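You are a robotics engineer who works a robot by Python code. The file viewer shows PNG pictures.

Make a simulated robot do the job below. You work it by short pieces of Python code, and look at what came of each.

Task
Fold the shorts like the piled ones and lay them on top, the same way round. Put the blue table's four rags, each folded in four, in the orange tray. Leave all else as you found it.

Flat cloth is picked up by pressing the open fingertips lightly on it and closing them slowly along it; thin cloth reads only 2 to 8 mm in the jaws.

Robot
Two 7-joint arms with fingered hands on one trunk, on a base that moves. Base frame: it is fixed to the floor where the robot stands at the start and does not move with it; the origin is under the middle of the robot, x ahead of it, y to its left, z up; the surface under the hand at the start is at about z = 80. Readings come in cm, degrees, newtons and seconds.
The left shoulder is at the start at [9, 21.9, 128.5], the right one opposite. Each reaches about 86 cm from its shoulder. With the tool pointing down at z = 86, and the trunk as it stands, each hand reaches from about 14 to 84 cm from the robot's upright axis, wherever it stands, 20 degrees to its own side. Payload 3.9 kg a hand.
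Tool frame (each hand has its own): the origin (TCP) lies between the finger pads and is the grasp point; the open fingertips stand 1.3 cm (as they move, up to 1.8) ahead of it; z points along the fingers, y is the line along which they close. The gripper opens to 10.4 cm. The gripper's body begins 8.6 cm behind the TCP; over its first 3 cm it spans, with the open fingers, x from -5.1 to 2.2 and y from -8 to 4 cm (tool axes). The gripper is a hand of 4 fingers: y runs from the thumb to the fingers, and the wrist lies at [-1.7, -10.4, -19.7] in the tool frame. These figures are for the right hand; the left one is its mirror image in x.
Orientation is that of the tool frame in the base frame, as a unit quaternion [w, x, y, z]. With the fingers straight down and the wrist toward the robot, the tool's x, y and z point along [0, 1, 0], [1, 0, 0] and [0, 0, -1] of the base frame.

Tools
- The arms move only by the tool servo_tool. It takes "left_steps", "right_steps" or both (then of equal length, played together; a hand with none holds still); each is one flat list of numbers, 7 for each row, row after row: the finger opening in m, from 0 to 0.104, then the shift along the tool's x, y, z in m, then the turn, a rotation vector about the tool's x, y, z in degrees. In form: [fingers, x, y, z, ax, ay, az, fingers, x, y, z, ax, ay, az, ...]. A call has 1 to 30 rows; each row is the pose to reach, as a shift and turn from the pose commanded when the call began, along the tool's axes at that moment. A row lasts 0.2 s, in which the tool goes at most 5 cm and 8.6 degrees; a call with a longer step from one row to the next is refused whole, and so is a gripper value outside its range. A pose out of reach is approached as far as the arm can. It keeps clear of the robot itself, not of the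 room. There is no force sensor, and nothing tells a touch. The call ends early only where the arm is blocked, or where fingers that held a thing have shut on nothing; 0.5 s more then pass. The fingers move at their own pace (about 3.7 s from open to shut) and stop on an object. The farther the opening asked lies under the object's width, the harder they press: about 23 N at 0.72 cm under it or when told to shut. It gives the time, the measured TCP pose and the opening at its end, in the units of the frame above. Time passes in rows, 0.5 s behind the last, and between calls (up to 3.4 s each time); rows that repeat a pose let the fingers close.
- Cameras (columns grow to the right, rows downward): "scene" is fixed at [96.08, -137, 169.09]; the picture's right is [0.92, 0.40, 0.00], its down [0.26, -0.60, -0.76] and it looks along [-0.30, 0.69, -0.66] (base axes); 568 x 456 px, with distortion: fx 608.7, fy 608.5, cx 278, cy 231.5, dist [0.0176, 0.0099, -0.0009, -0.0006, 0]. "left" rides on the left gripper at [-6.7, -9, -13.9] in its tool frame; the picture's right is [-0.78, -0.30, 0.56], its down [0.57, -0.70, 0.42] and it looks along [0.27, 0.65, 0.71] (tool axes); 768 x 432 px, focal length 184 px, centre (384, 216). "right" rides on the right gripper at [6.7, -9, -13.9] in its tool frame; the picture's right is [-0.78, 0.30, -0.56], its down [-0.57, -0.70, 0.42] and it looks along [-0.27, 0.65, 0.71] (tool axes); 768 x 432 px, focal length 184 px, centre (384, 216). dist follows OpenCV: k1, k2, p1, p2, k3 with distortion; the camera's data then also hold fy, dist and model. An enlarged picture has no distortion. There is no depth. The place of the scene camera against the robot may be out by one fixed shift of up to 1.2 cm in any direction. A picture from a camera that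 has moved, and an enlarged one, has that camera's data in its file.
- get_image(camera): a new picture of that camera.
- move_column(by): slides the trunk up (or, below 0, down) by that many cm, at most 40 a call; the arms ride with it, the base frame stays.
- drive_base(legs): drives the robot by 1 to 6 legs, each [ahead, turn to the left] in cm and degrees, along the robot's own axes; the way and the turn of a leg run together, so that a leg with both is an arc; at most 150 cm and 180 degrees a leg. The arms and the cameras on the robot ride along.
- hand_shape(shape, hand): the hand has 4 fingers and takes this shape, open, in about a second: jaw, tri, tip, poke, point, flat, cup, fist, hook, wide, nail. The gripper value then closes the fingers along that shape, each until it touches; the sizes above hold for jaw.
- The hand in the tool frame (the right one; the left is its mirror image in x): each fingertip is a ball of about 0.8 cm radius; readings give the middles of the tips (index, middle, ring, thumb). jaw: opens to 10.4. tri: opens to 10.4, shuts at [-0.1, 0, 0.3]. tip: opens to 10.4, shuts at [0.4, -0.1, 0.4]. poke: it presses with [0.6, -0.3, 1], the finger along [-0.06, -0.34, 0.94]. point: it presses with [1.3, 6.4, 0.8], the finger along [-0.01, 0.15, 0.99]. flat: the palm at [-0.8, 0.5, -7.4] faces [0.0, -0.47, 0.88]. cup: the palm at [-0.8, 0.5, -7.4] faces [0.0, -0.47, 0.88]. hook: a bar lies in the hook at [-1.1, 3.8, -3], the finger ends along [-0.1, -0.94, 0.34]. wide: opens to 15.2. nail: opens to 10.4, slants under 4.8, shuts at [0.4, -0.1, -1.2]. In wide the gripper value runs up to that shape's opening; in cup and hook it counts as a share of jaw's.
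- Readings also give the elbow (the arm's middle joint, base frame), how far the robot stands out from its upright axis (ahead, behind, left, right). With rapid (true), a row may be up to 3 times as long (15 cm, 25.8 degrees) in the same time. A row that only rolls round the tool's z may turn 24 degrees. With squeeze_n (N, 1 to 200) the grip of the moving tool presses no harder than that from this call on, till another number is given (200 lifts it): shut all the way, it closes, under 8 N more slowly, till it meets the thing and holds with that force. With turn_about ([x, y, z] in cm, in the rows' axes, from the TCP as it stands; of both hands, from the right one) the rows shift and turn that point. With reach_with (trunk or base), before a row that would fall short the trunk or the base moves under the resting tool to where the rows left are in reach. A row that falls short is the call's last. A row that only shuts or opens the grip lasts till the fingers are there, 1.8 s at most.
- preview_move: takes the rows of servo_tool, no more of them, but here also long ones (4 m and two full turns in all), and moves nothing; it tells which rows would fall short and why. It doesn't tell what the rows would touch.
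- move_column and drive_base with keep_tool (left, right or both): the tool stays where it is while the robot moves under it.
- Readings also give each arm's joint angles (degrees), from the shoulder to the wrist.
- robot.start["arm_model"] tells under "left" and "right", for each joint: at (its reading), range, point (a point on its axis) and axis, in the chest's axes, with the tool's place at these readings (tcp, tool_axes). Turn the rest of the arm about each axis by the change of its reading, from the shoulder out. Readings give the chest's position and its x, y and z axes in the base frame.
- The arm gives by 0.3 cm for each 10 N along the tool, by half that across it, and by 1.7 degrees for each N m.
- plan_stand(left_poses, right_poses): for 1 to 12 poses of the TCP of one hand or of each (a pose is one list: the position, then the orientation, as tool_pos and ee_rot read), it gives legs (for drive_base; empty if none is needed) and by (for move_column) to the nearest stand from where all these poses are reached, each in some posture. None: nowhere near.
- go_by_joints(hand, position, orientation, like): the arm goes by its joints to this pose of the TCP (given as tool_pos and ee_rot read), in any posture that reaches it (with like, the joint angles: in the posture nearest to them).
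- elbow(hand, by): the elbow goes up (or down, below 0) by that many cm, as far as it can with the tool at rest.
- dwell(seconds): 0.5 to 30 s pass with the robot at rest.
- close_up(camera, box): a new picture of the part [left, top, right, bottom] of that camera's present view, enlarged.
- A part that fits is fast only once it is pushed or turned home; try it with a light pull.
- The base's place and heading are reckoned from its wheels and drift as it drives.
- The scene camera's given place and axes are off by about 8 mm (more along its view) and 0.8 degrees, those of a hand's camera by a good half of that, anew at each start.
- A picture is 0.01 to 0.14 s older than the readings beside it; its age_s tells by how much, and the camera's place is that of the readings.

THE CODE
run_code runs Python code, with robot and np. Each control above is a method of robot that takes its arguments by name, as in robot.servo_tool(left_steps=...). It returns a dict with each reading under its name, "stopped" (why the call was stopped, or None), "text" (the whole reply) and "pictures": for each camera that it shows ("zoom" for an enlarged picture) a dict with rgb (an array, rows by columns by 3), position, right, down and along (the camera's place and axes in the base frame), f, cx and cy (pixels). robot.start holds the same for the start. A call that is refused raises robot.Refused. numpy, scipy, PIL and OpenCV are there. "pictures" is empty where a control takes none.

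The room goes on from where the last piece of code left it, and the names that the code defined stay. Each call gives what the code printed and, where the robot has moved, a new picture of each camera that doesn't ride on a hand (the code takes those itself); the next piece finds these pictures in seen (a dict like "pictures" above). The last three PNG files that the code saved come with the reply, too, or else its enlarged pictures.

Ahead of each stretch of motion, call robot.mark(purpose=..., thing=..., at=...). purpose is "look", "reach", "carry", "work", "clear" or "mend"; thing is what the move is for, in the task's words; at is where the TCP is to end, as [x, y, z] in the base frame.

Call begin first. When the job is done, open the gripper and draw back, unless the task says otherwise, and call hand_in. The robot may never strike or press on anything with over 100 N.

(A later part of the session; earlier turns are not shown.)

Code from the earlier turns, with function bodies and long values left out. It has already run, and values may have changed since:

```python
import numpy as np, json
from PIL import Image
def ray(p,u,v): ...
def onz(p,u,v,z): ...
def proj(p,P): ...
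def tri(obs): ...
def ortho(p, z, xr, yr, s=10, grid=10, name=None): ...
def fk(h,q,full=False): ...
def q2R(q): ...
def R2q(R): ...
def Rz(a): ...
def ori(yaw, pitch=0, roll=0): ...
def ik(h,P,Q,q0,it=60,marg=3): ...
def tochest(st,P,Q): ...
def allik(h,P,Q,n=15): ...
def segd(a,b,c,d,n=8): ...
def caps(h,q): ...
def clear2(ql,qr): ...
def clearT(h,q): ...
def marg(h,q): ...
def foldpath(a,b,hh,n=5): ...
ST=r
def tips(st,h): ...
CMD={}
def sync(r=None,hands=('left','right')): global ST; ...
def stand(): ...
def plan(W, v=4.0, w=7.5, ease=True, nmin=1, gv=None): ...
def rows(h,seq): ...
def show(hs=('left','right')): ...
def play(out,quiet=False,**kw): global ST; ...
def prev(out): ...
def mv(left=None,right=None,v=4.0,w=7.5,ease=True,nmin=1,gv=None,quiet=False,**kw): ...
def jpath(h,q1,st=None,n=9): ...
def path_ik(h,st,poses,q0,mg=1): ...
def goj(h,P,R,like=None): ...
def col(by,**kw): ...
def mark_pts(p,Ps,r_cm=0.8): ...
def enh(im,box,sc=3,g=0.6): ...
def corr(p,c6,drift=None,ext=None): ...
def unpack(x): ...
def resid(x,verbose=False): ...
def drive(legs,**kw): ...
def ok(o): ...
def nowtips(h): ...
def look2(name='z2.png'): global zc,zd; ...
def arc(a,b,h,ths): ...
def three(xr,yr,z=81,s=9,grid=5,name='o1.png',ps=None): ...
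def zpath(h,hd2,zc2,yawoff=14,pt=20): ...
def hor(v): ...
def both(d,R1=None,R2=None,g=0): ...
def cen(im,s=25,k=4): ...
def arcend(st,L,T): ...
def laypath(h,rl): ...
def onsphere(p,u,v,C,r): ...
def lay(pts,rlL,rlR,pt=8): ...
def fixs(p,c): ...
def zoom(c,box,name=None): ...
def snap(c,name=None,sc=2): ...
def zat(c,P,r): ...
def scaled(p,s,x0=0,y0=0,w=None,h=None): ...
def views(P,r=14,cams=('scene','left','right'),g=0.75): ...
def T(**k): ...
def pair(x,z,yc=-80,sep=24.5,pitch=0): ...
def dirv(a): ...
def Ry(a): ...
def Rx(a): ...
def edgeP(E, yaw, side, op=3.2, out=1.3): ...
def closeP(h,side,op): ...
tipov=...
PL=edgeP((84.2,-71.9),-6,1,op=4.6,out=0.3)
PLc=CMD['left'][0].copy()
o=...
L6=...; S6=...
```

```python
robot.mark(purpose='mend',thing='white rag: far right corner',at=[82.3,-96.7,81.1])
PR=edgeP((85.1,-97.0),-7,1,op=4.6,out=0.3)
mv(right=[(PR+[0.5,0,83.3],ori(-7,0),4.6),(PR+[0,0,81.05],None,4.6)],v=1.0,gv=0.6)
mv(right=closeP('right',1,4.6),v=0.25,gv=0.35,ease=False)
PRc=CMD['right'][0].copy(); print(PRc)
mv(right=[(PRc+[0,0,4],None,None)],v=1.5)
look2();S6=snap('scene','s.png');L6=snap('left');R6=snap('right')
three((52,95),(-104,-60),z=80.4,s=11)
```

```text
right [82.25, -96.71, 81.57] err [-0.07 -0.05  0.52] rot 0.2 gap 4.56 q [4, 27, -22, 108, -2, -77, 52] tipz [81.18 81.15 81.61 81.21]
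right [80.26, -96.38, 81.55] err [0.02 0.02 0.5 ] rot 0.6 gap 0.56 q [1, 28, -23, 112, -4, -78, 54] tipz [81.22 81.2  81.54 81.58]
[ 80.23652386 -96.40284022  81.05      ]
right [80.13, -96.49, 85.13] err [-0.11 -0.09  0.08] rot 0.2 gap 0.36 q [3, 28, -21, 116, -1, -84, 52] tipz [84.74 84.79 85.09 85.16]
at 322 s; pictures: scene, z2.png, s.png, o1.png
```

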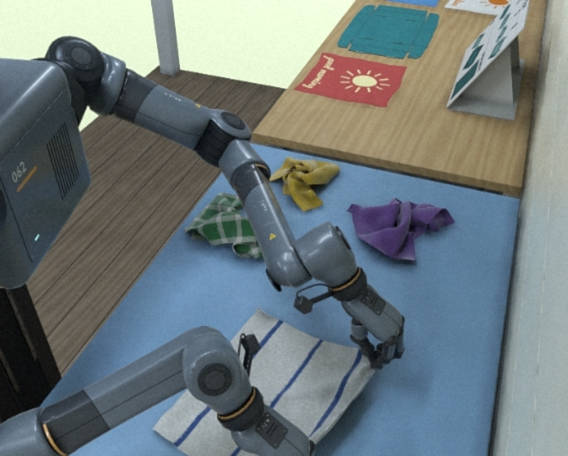

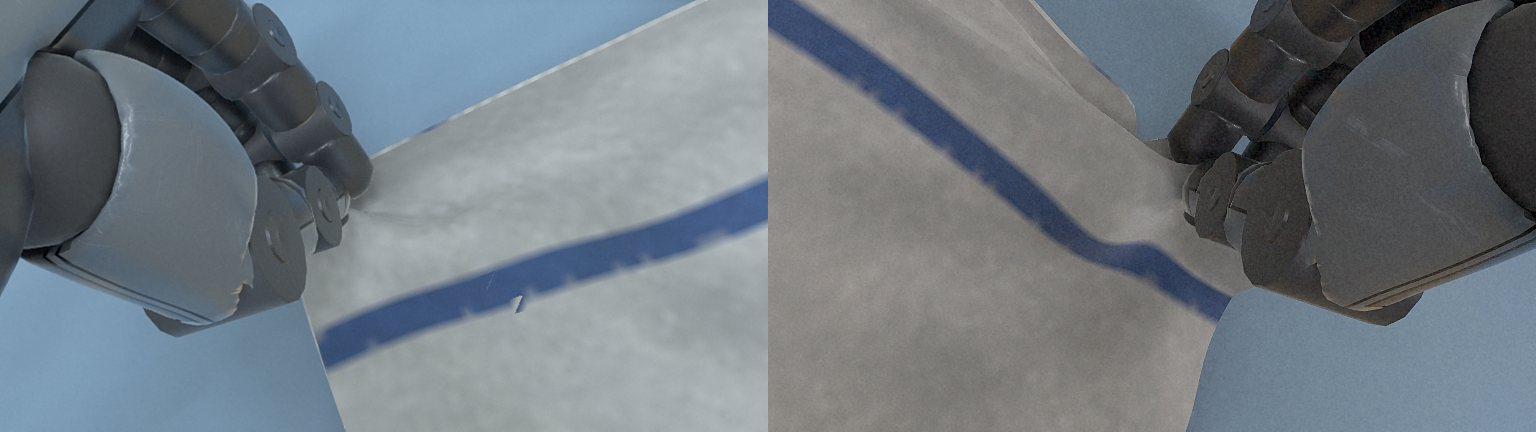

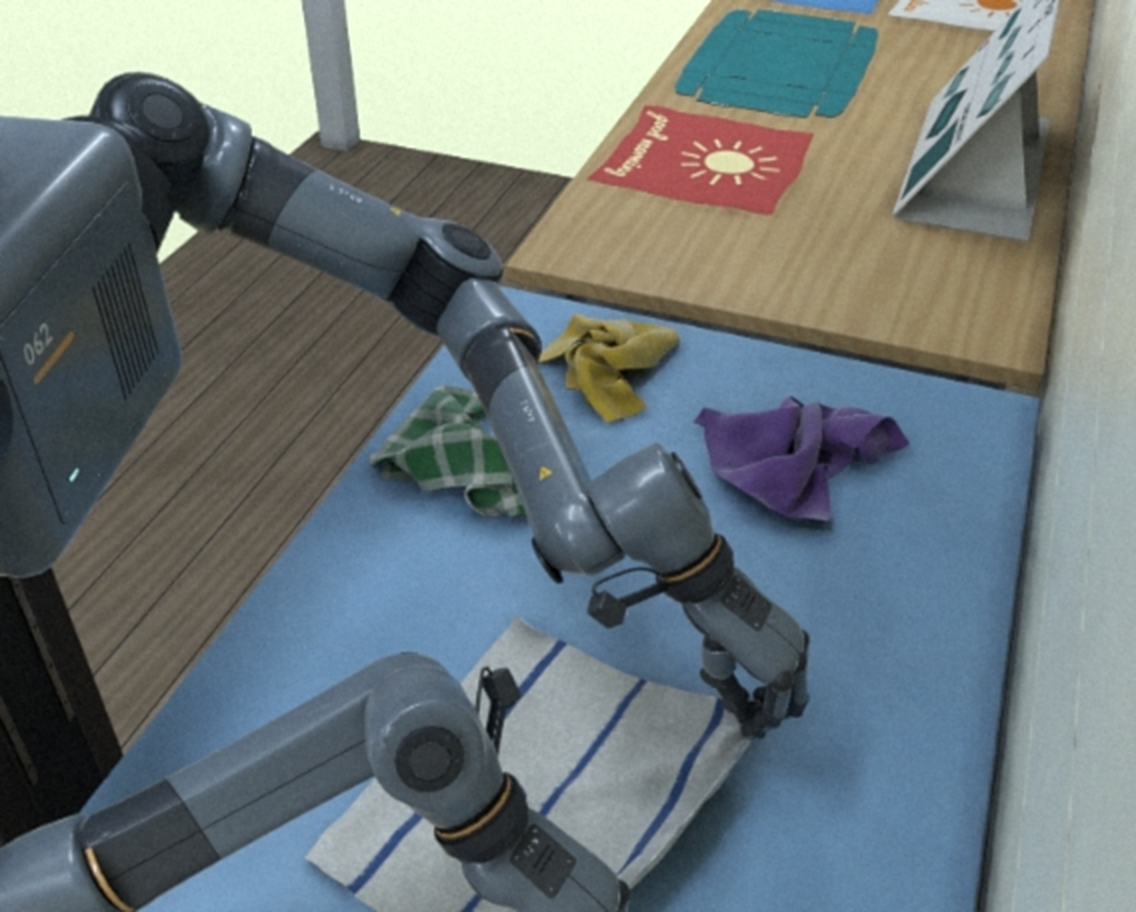

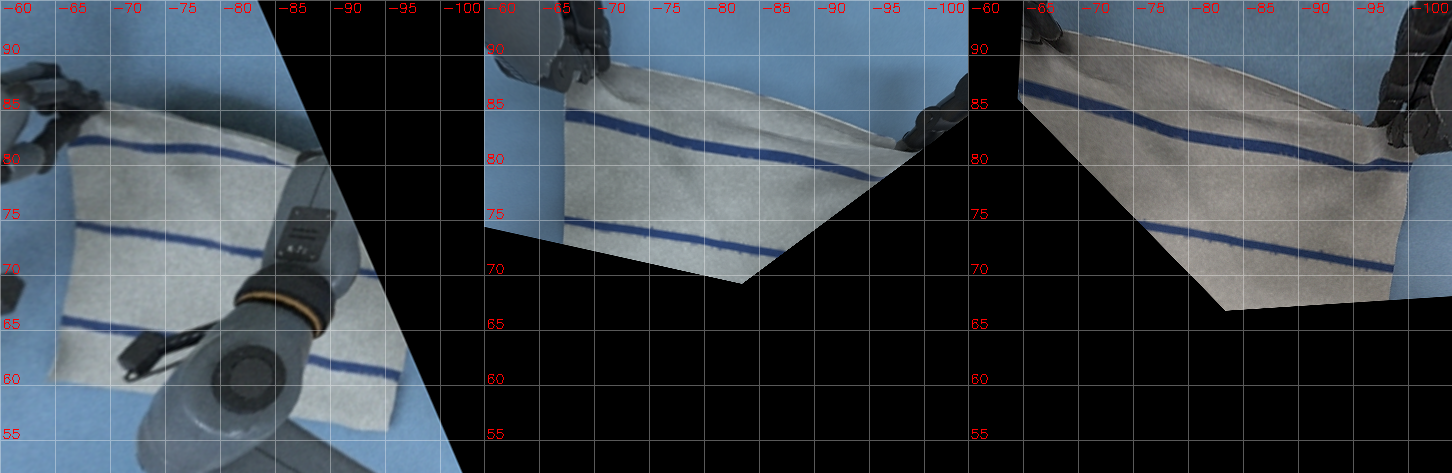

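```python
Lf=np.array([64.3,-68.0,83.2]);Rf=np.array([60.7,-93.3,83.2])
L0=CMD['left'][0].copy();R0=CMD['right'][0].copy()
def arc(A,B,fr,zs): return [np.r_[(A+(B-A)*f)[:2],z] for f,z in zip(fr,zs)]
fr=(0.2,0.5,0.8,1);zs=(88.3,89.5,87.3,83.2)
o=plan({'left':[(p,ori(-8,t),None) for p,t in zip(arc(L0,Lf,fr,zs),(0,0,-4,-8))],'right':[(p,ori(-8,t),None) for p,t in zip(arc(R0,Rf,fr,zs),(0,-4,-10,-14))]},v=2.3)
if ok(o):
    robot.mark(purpose='work',thing='white rag: fold in half',at=list(Rf))
    play(o)
    S6=snap('scene','s.png');L6=snap('left','l.png');R6=snap('right')
    three((50,85),(-102,-60),z=80.6,s=11)
```

```text
left [64.2, -68.0, 83.23] err [-0.1   0.    0.03] rot 0.2 gap 0.48 q [35, 52, -67, 126, 26, -70, 58] tipz [82.87 82.82 83.19 83.37]
right [60.54, -93.28, 83.22] err [-0.16  0.02  0.02] rot 0.2 gap 0.32 q [-17, 25, -35, 138, -10, -98, 59] tipz [82.57 82.62 83.06 83.3 ]
at 325 s; pictures: scene, s.png, l.png, o1.png
```

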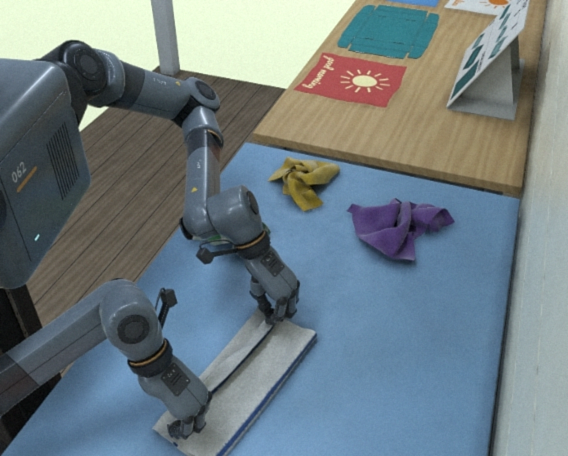

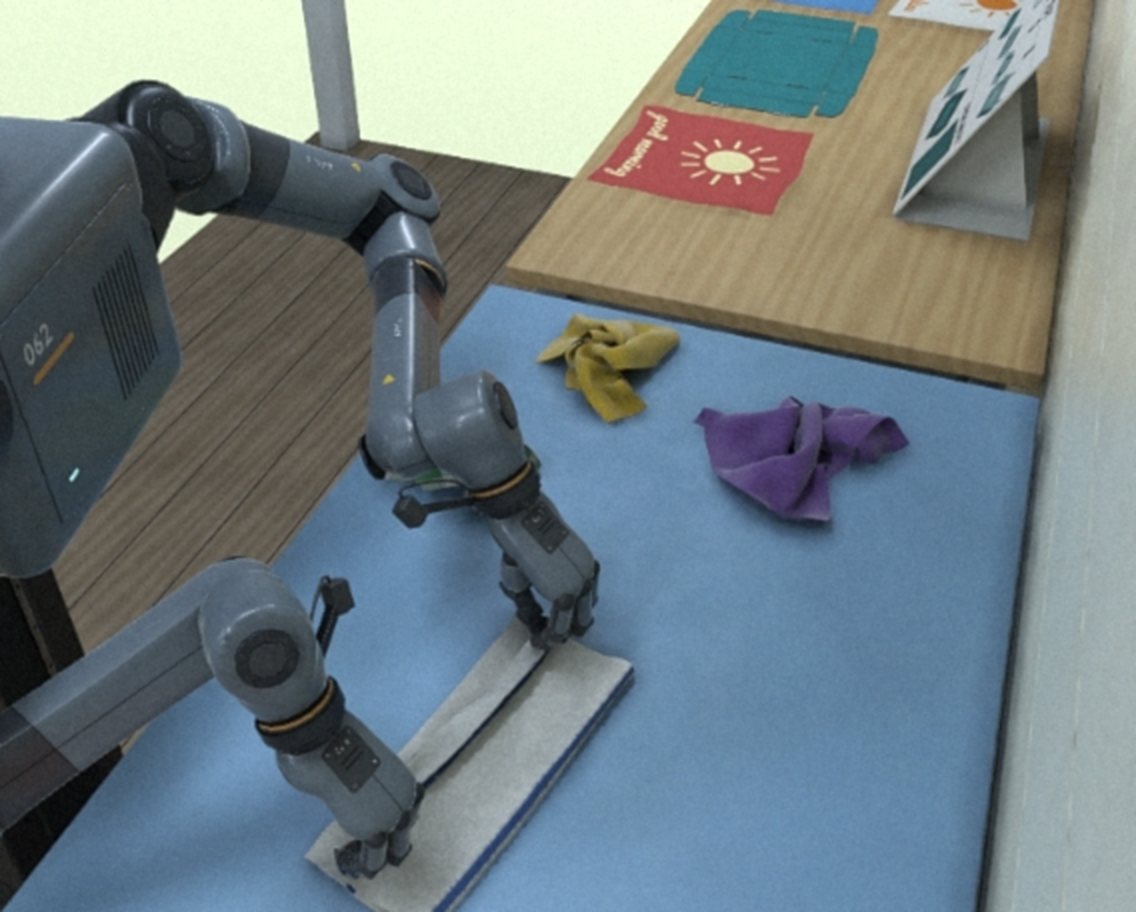

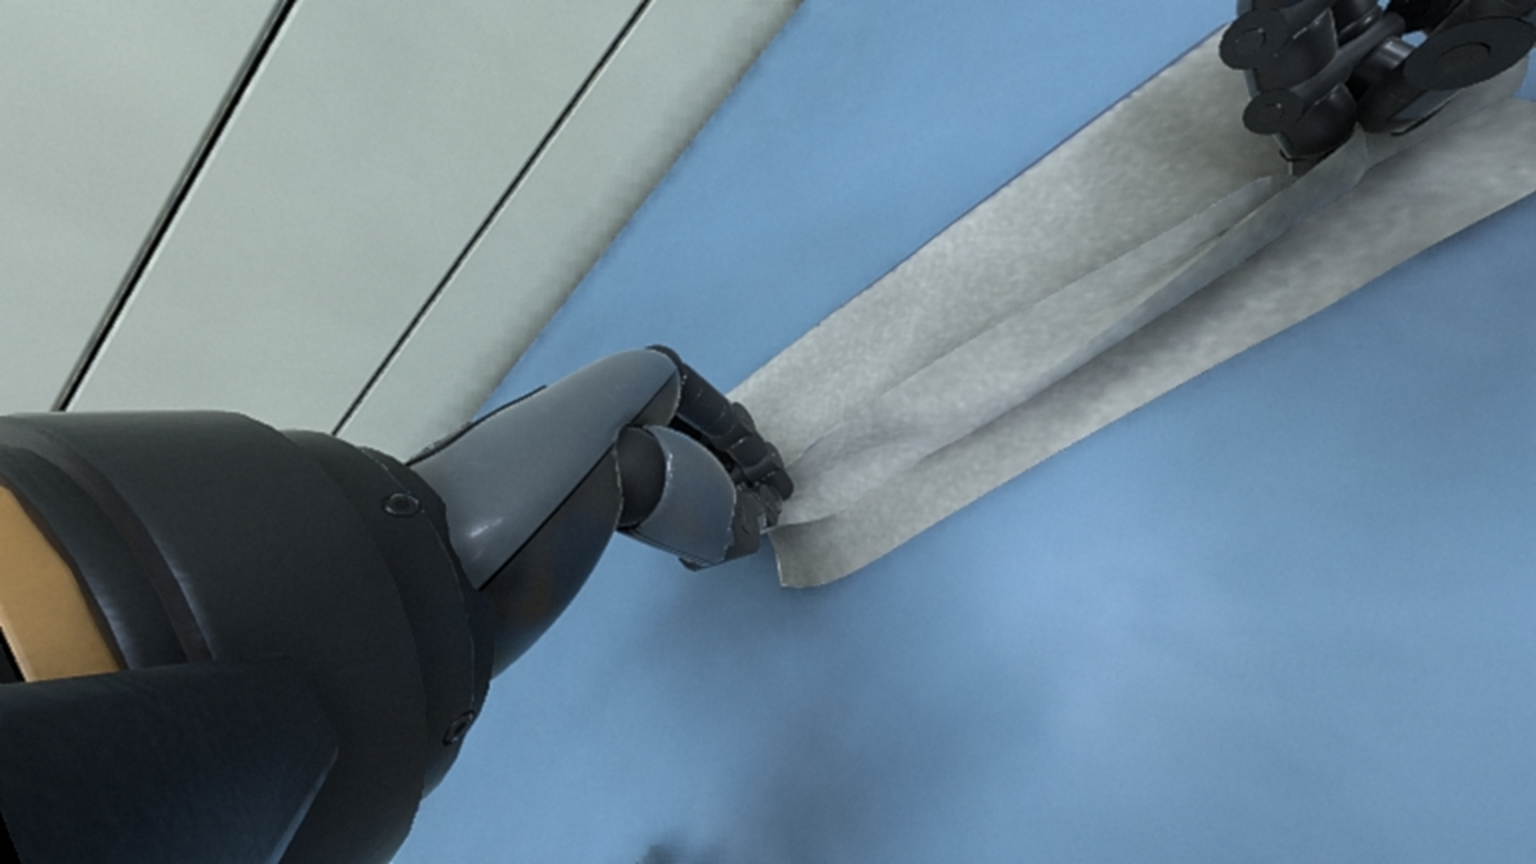

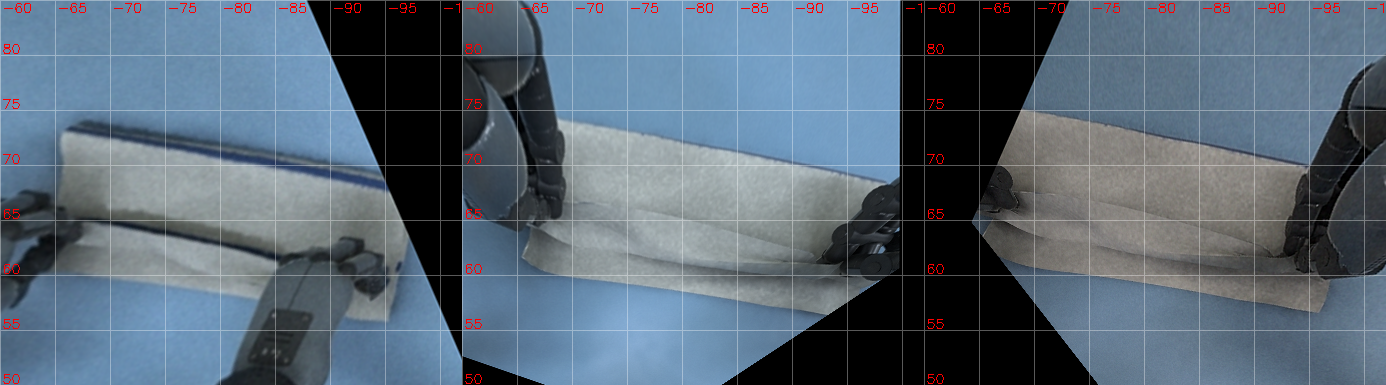

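```python
robot.mark(purpose='clear',thing='white rag',at=list(Rf))
mv(left=[(Lf+[0.6,-0.1,0.2],ori(-8,-12),5)],right=[(Rf+[0.6,-0.1,0.4],ori(-8,-18),5)],gv=0.7,ease=False)
views((63,-80,82),r=19)
```

```text
left [64.8, -68.12, 83.45] err [-0.1  -0.02  0.05] rot 0.4 gap 4.76 q [38, 50, -66, 123, 32, -72, 56] tipz [82.5  82.42 82.78 83.77]
right [61.17, -93.41, 83.62] err [-0.13 -0.01  0.02] rot 0.1 gap 4.76 q [-14, 23, -31, 137, -3, -102, 56] tipz [82.31 82.2  82.57 84.32]
at 327 s; pictures: scene, vs.png, vl.png, vr.png
```

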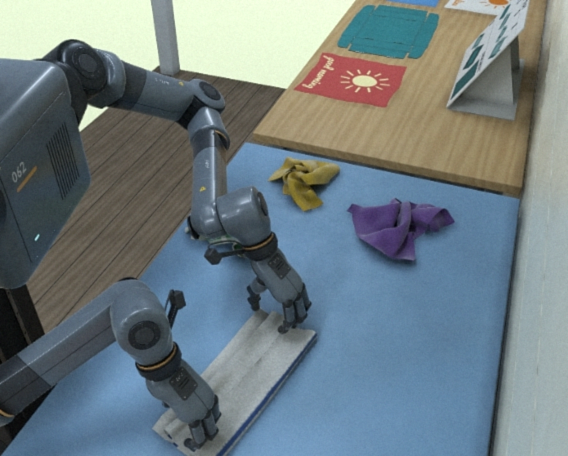

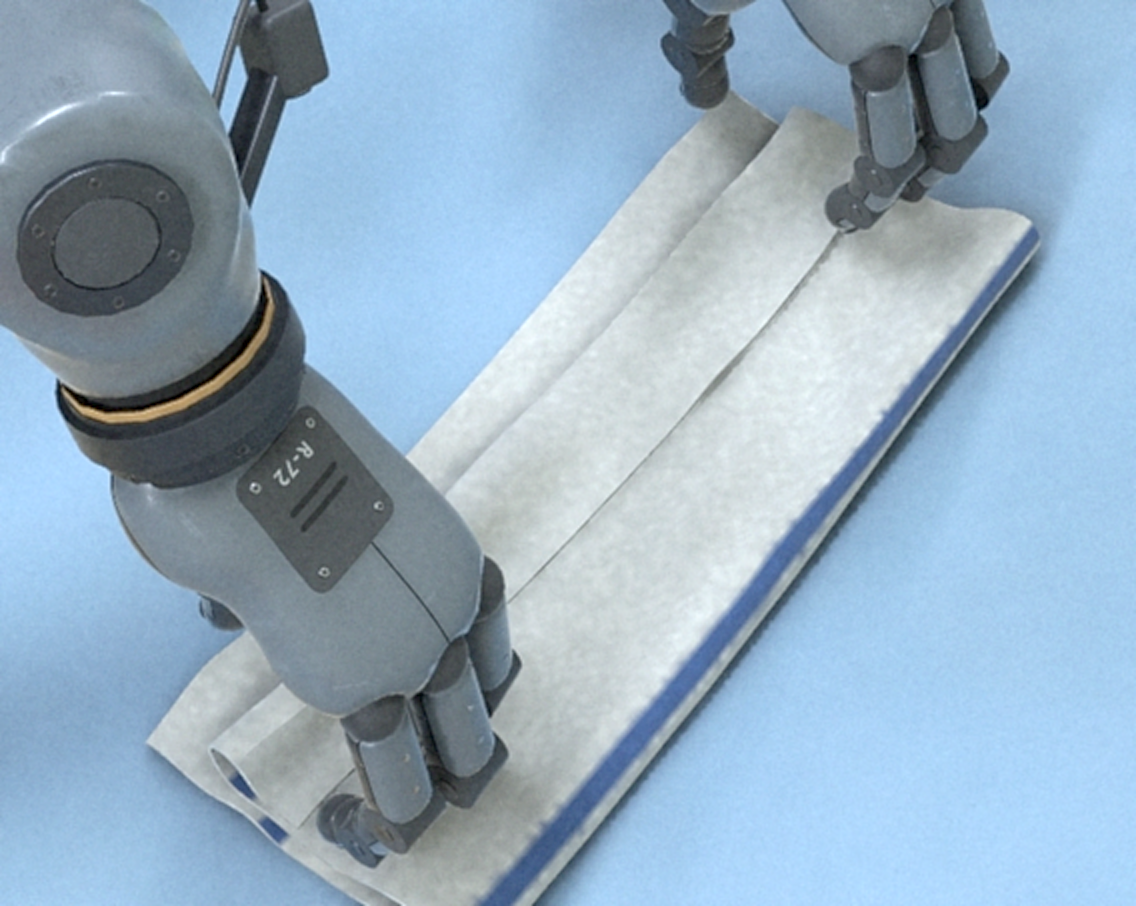

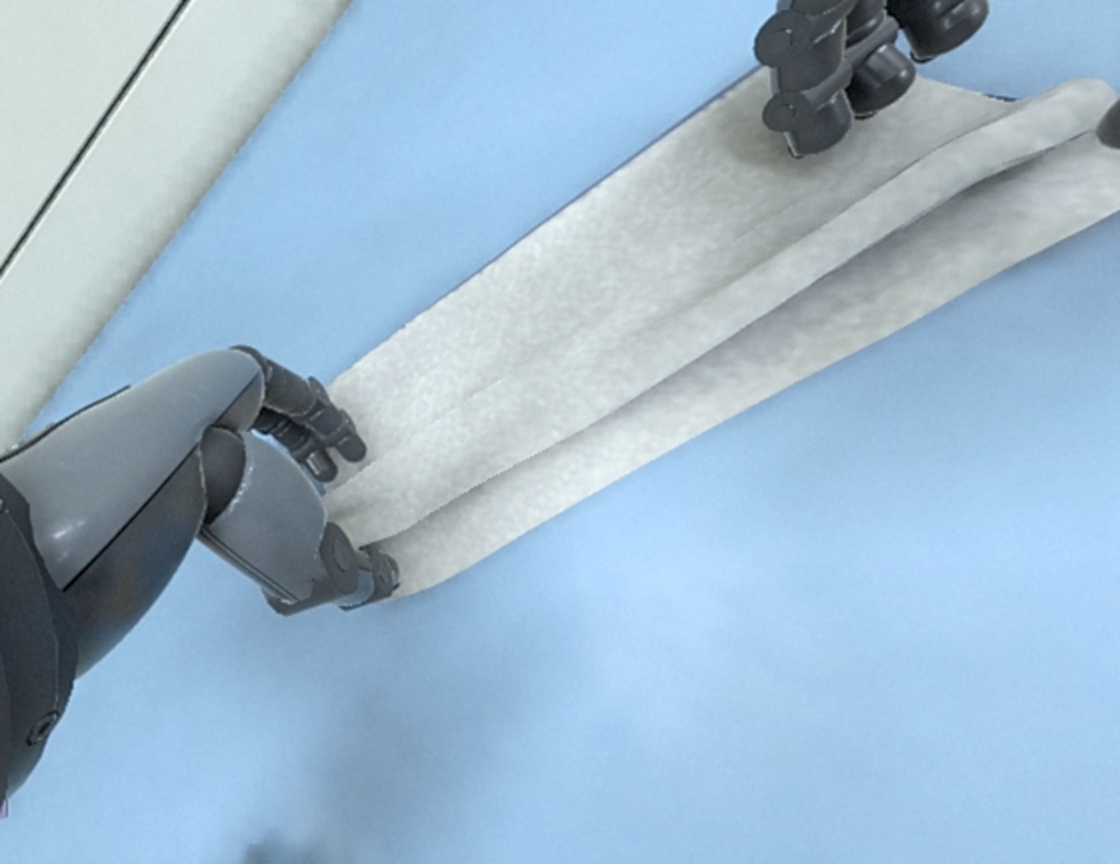

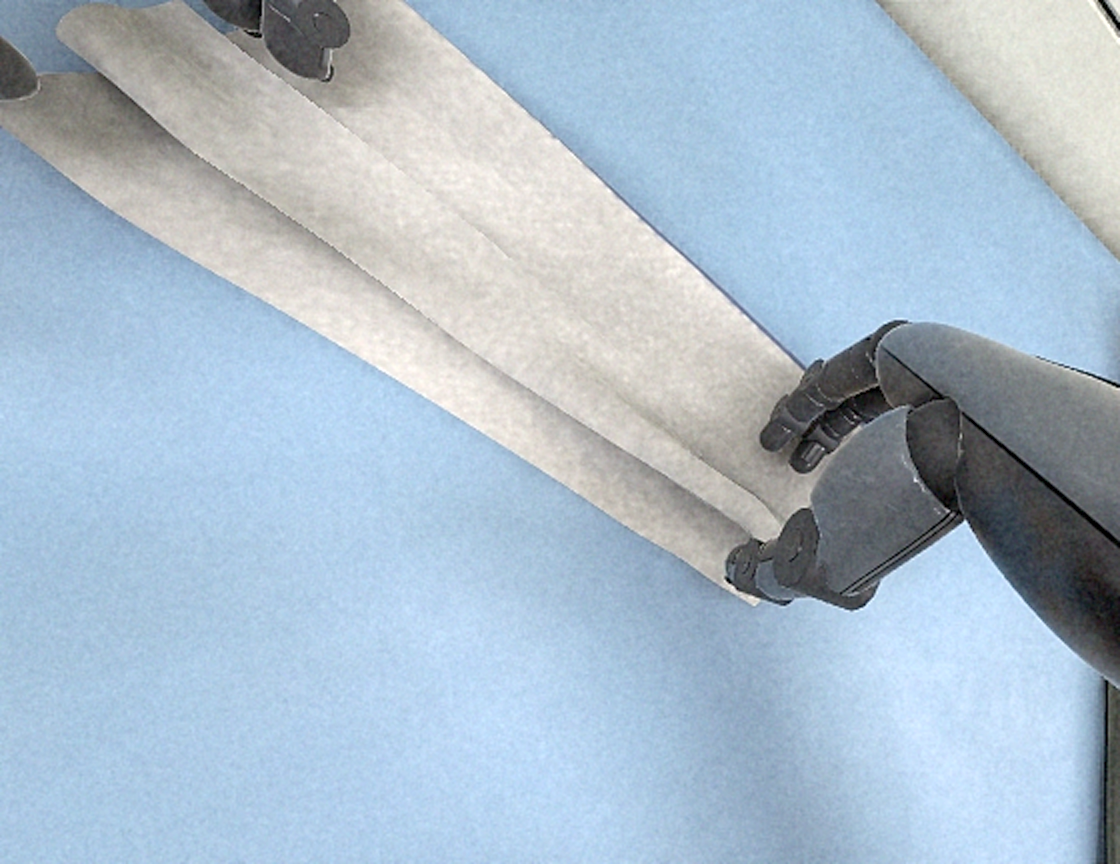

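```python
print(tips(ST,'left').round(2),tips(ST,'right').round(2))
def bytip(T_,R,op): return (np.array(T_,float)-R@np.array([0,op/2+0.8,0.38]),R,op)
d=dirv(-8)
TL=np.array([67.9,-68.7,0]);TR=np.array([64.0,-93.5,0])
o=plan({'left':[bytip(TL+[0,0,81.45],ori(-8,-14),4.8),bytip(TL-4*d+[0,0,81.5],ori(-8,-20),4.8),bytip(TL-8.5*d+[0,0,81.5],ori(-8,-25),4.8),bytip(TL-9.5*d+[0,0,84],ori(-8,-25),4.8)],
        'right':[bytip(TR+[0,0,81.7],ori(-8,-19),4.8),bytip(TR-4*d+[0,0,81.75],ori(-8,-24),4),bytip(TR-8.5*d+[0,0,81.75],ori(-8,-28),3),bytip(TR-8.7*d+[0,0.8,84],ori(-8,-26),3)]},v=[0.5,1.0,1.0,1.3])
print(ok(o))
```

```text
[[ 67.77 -69.53  82.5 ]
 [ 68.09 -67.48  82.42]
 [ 68.43 -65.42  82.78]
 [ 61.54 -67.7   83.77]] [[ 64.27 -92.86  82.31]
 [ 64.05 -94.93  82.2 ]
 [ 63.75 -97.02  82.57]
 [ 57.97 -92.97  84.32]]
True
at 327 s; pictures: scene
```

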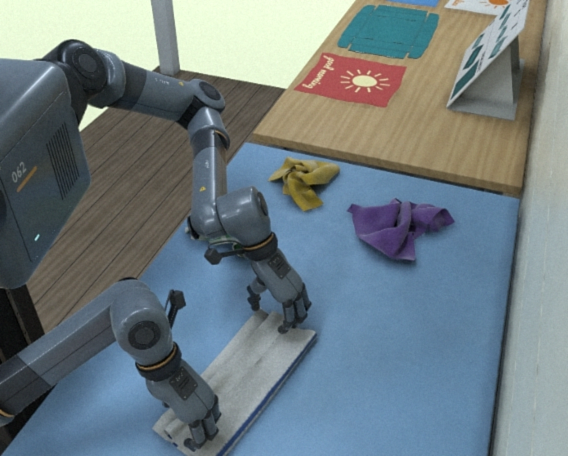

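```python
robot.mark(purpose='work',thing='white rag: smooth the edge',at=[54,-92,83])
o=plan({'left':[bytip(TL+[0,0,81.45],ori(-8,-14),4.8),bytip(TL-4*d+[0,0,81.5],ori(-8,-20),4.8),bytip(TL-7*d+[0,0,81.5],ori(-8,-24),4.8)],
        'right':[bytip(TR+[0,0,81.7],ori(-8,-19),4.8),bytip(TR-4*d+[0,0,81.75],ori(-8,-24),4),bytip(TR-7*d+[0,0,81.75],ori(-8,-27),3.4)]},v=[0.5,1.0,1.0])
play(o)
views((62,-80,82),r=19)
```

```text
left [58.14, -67.38, 83.22] err [-0.09 -0.04  0.07] rot 0.3 gap 4.84 q [37, 54, -67, 130, 42, -80, 57] tipz [81.54 81.57 81.96 84.21]
right [54.97, -92.26, 83.31] err [-0.06 -0.02  0.09] rot 0.1 gap 3.28 q [-18, 21, -35, 141, -2, -109, 58] tipz [81.91 81.85 82.03 84.23]
at 330 s; pictures: scene, vs.png, vl.png, vr.png
```

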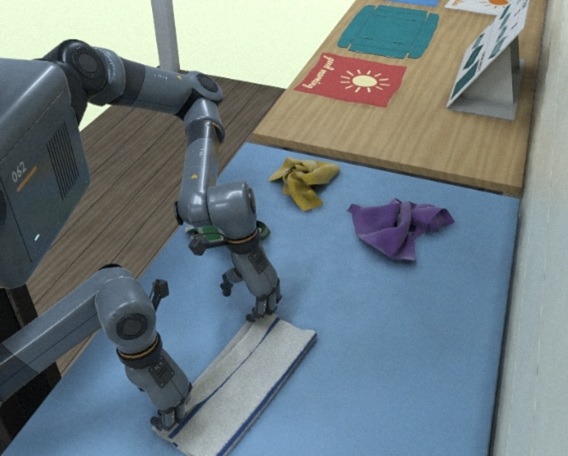

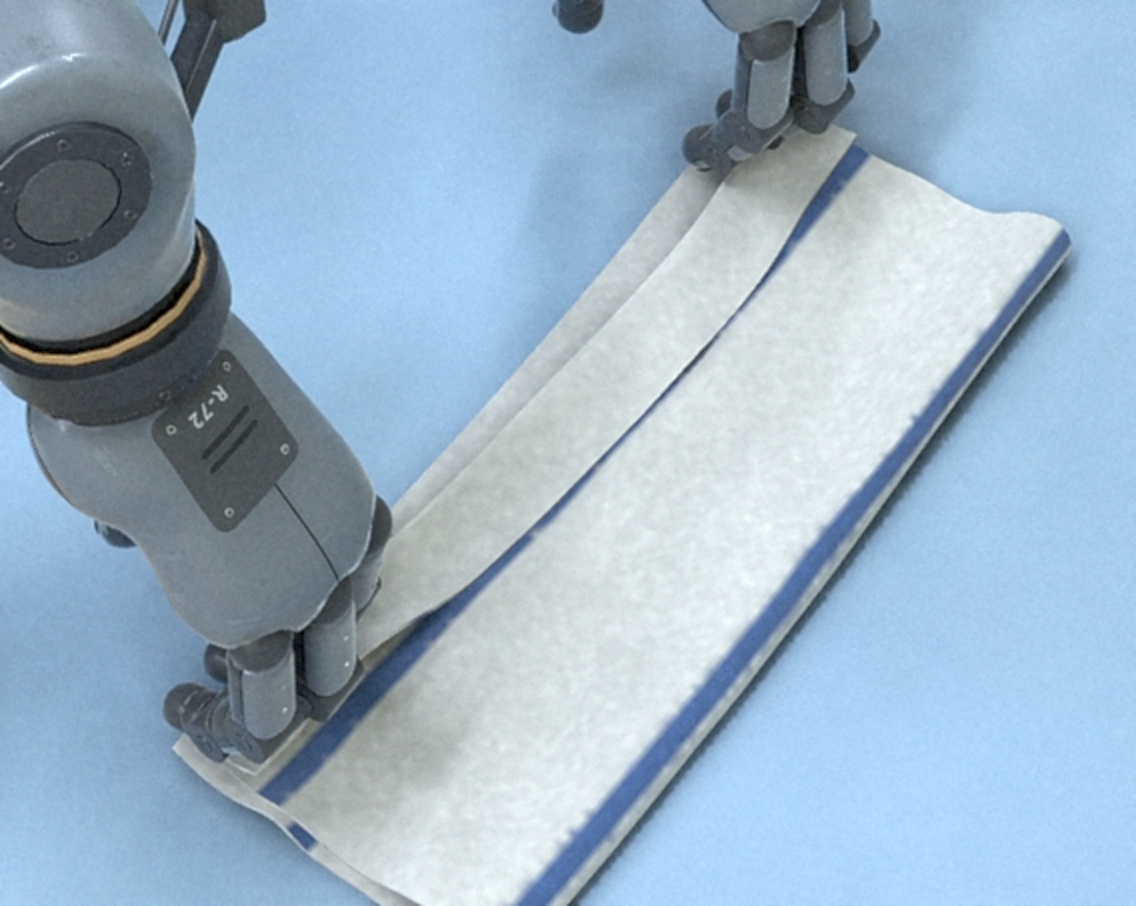

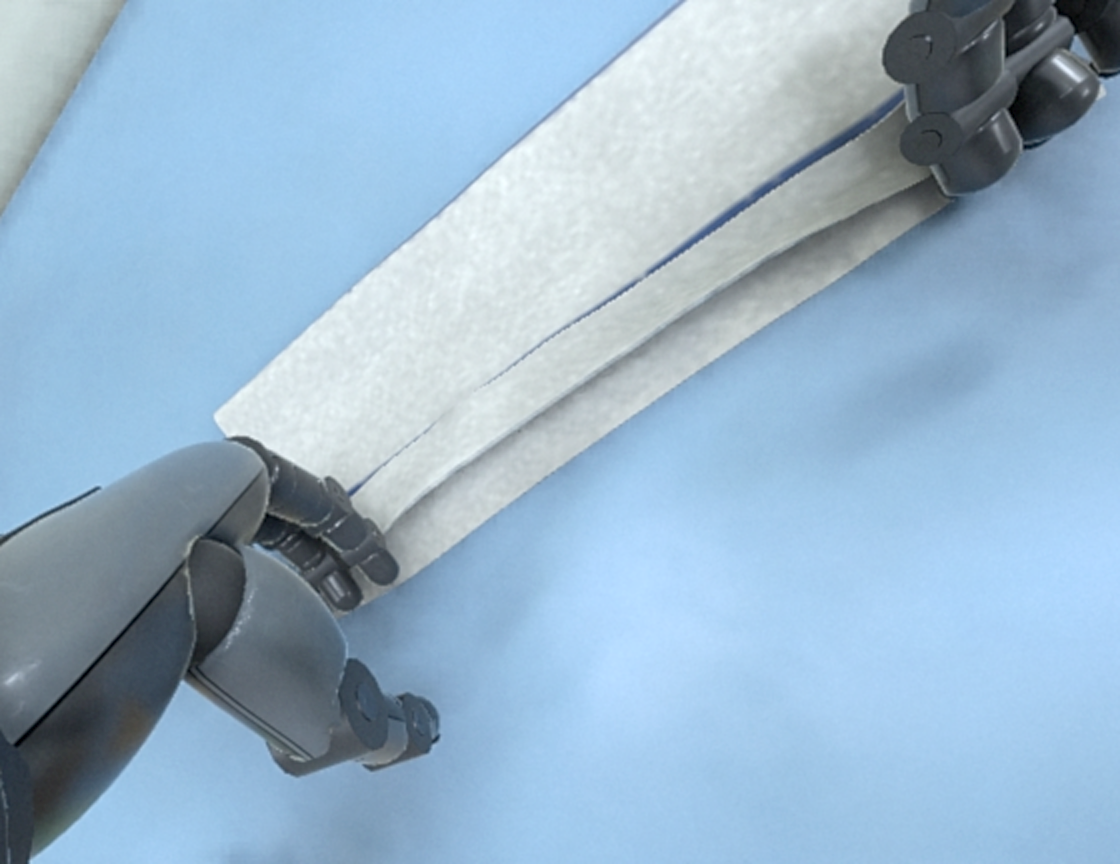

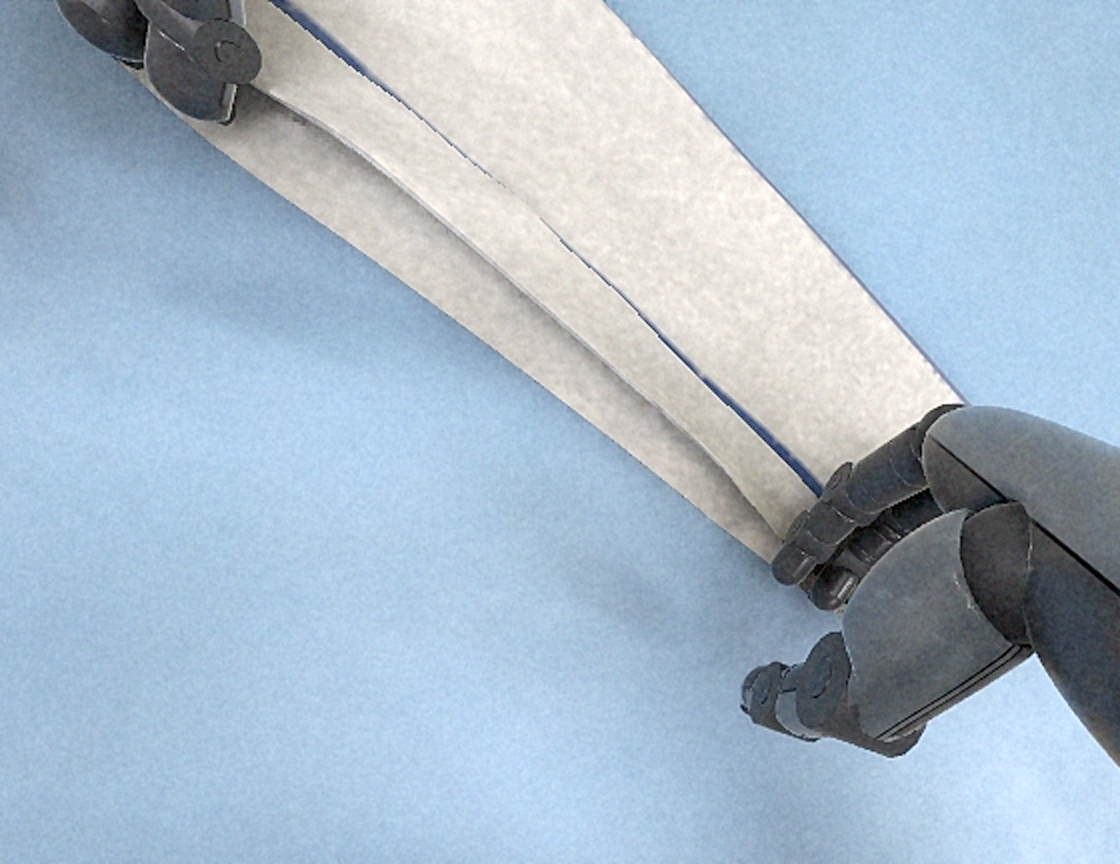

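```python
o=plan({'left':[bytip(TL-7.2*d+[0,0,83.8],ori(-8,-22),4.8),bytip(TL-4*d+[0,0,85],ori(-8,-16),4.8)],
        'right':[bytip(TR-7*d+[0,0.3,84],ori(-8,-25),3.4),bytip(TR-4*d+[0,0.3,85.2],ori(-8,-21),3.4)]},v=1.5)
if ok(o):
    play(o)
    views((62,-80,82),r=19,cams=('scene',))
    views((59,-95,82),r=6,cams=('right',))
    S6=snap('scene');L6=snap('left');R6=snap('right')
    three((50,80),(-102,-60),z=81,s=11)
```

```text
left [60.84, -67.74, 86.3] err [-0.16 -0.01  0.05] rot 0.2 gap 4.84 q [38, 55, -65, 132, 38, -79, 58] tipz [85.01 85.04 85.46 86.86]
right [57.76, -92.32, 86.46] err [-0.1   0.02  0.01] rot 0.3 gap 3.28 q [-14, 20, -34, 142, -5, -111, 56] tipz [85.26 85.22 85.4  87.12]
at 331 s; pictures: scene, vs.png, vr.png, o1.png
```

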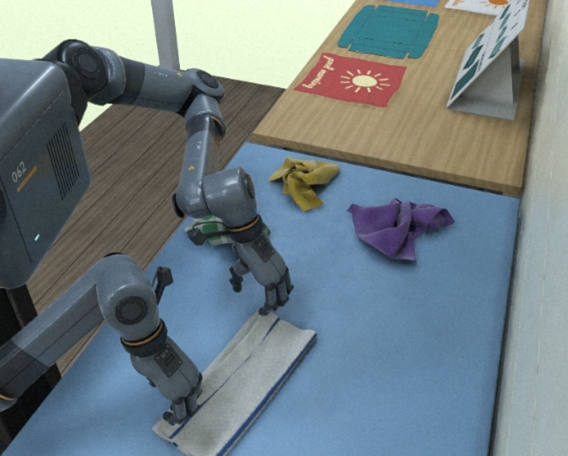

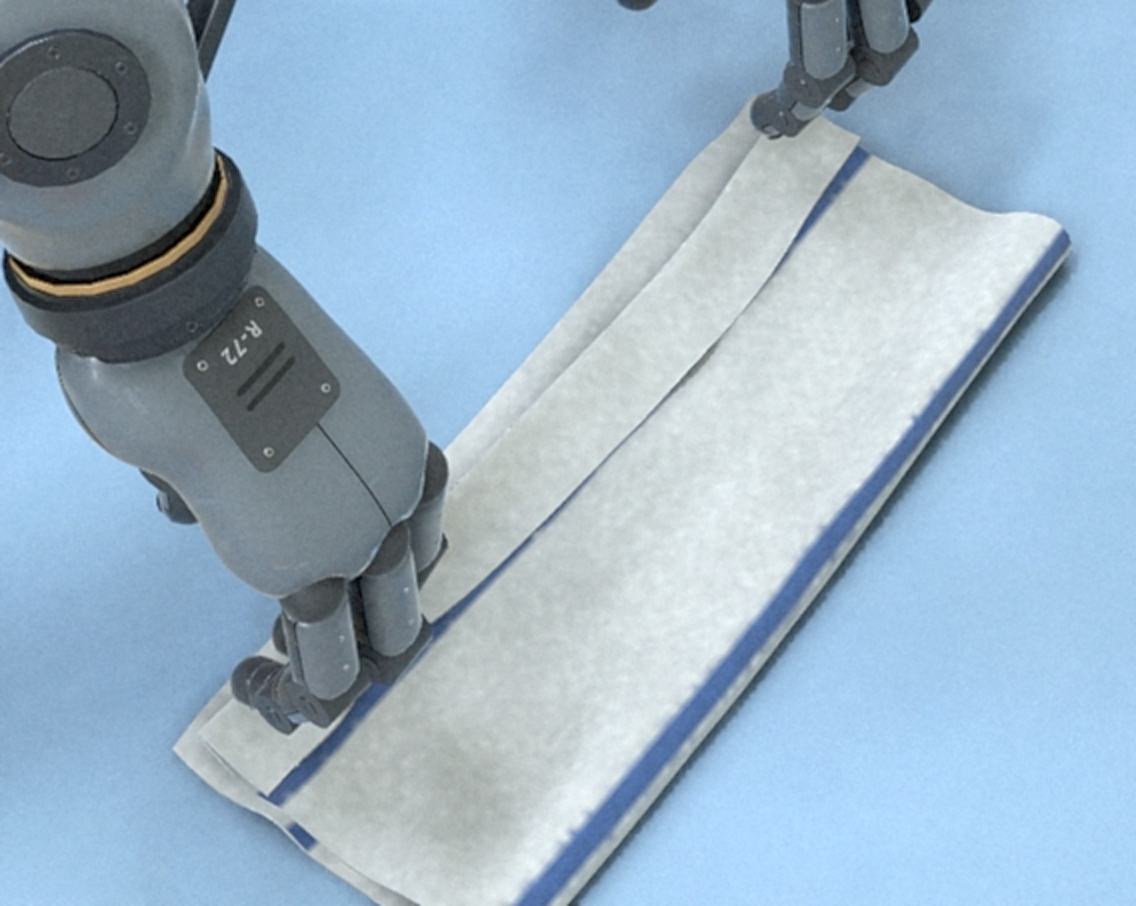

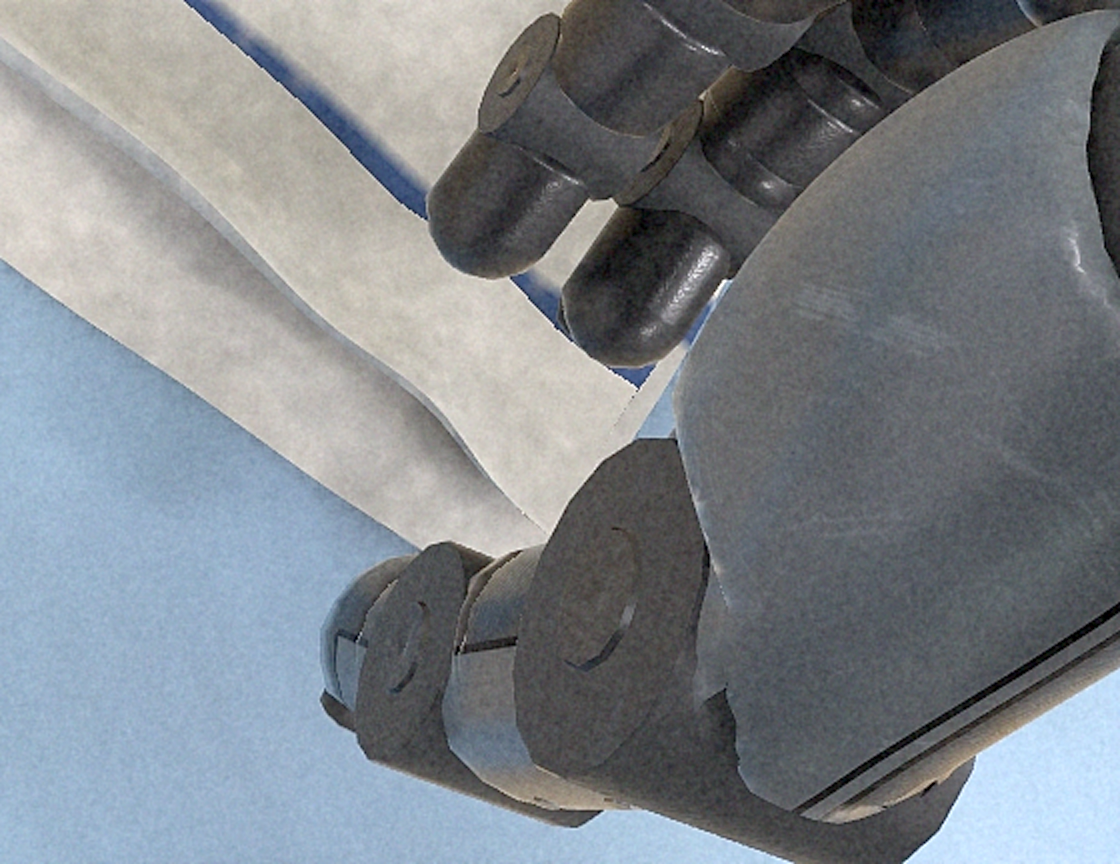

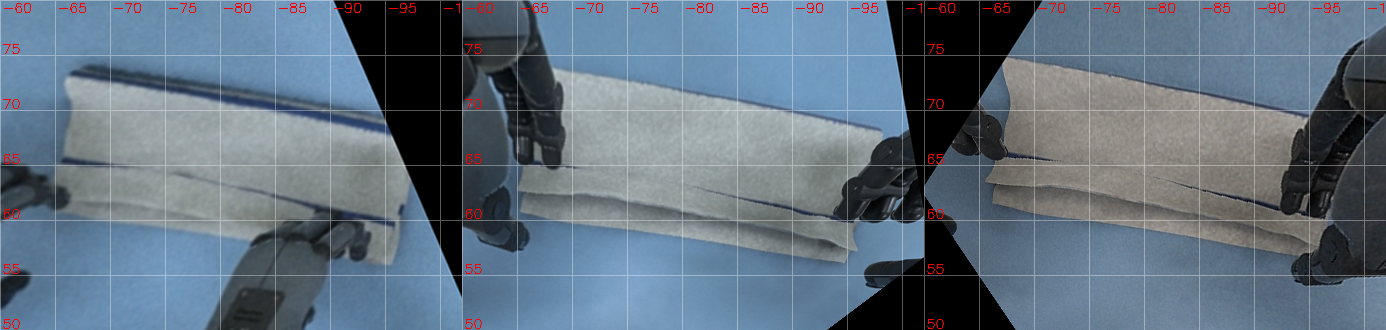

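```python
def bythumb(T_,R,op): return (np.array(T_,float)-R@np.array([0,-(op/2+0.8),0.3]),R,op)
zs=[]
for z in (81.0,81.6,82.2):
    zs.append(np.hstack([ortho(p,z,(54,69),(-98,-62),s=13,grid=2) for p in (S6,L6,R6)]))
Image.fromarray(np.vstack(zs)).save('o1.png')
HL=np.array([62.2,-70.5,0]);HR=np.array([59.2,-91,0])
o=plan({'left':[bythumb(HL-2.6*d+[0,0,84],ori(-8,0),6.4),bythumb(HL-2.2*d+[0,0,81.2],ori(-8,9),6.4),bythumb(HL+1.0*d+[0,0,81.6],ori(-8,9),6.4)],
        'right':[bythumb(HR-2.4*d+[0,0,84],ori(-8,-3),6.4),bythumb(HR-2.2*d+[0,0,81.45],ori(-8,8),6.4),bythumb(HR+1.0*d+[0,0,81.85],ori(-8,8),6.4)]},v=[1.5,1,0.6])
print(ok(o))
```

```text
True
at 331 s; pictures: scene, o1.png
```

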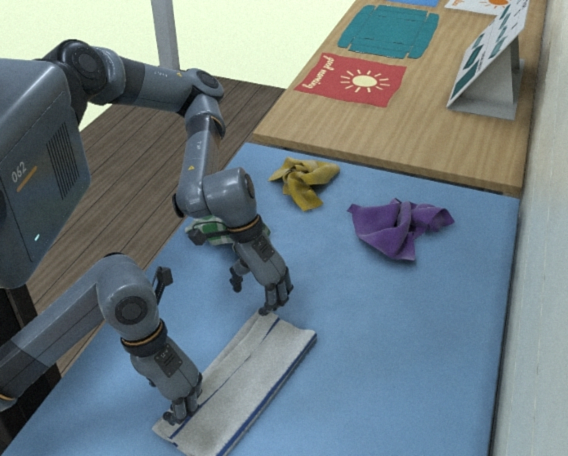

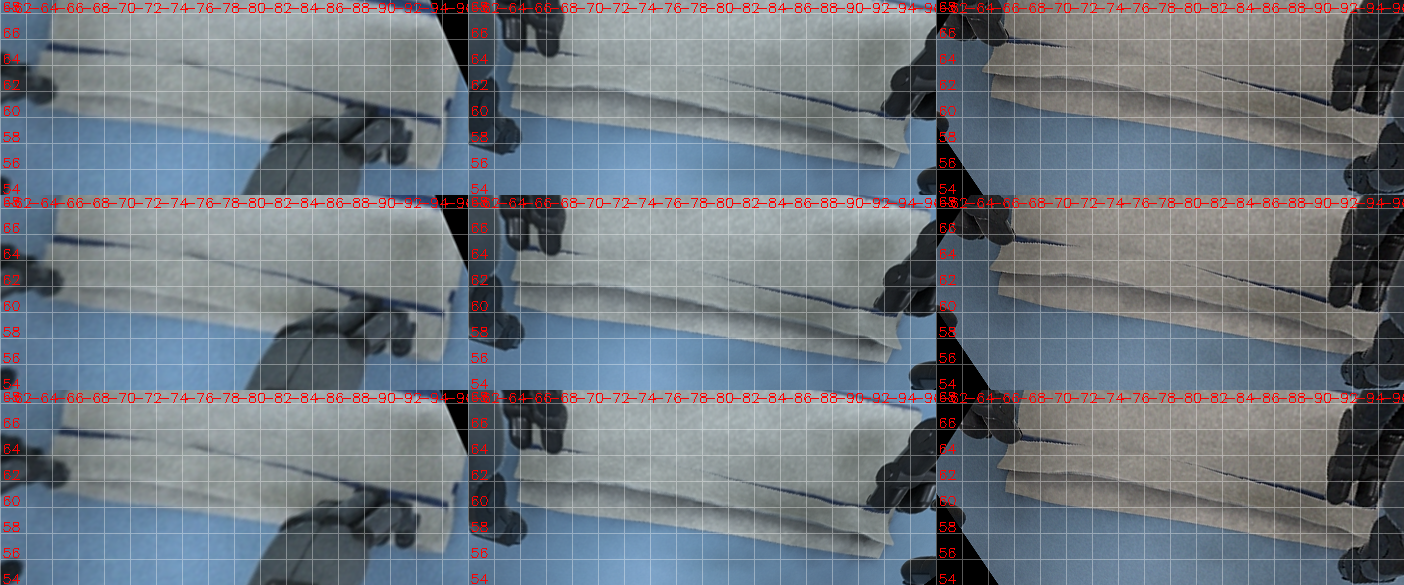

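```python
robot.mark(purpose='mend',thing='white rag: turn the hem out',at=list(o['right'][-1][0]))
play(o)
views((62,-80,82),r=19)
```

```text
left [66.93, -71.17, 82.61] err [-0.13  0.01  0.09] rot 0.3 gap 6.36 q [29, 48, -71, 121, -1, -59, 68] tipz [82.72 82.82 83.24 81.73]
right [63.92, -91.72, 82.78] err [-0.15 -0.04  0.08] rot 0.3 gap 6.4 q [-17, 31, -45, 131, -34, -83, 72] tipz [82.9  82.91 83.28 81.94]
at 334 s; pictures: scene, vs.png, vl.png, vr.png
```

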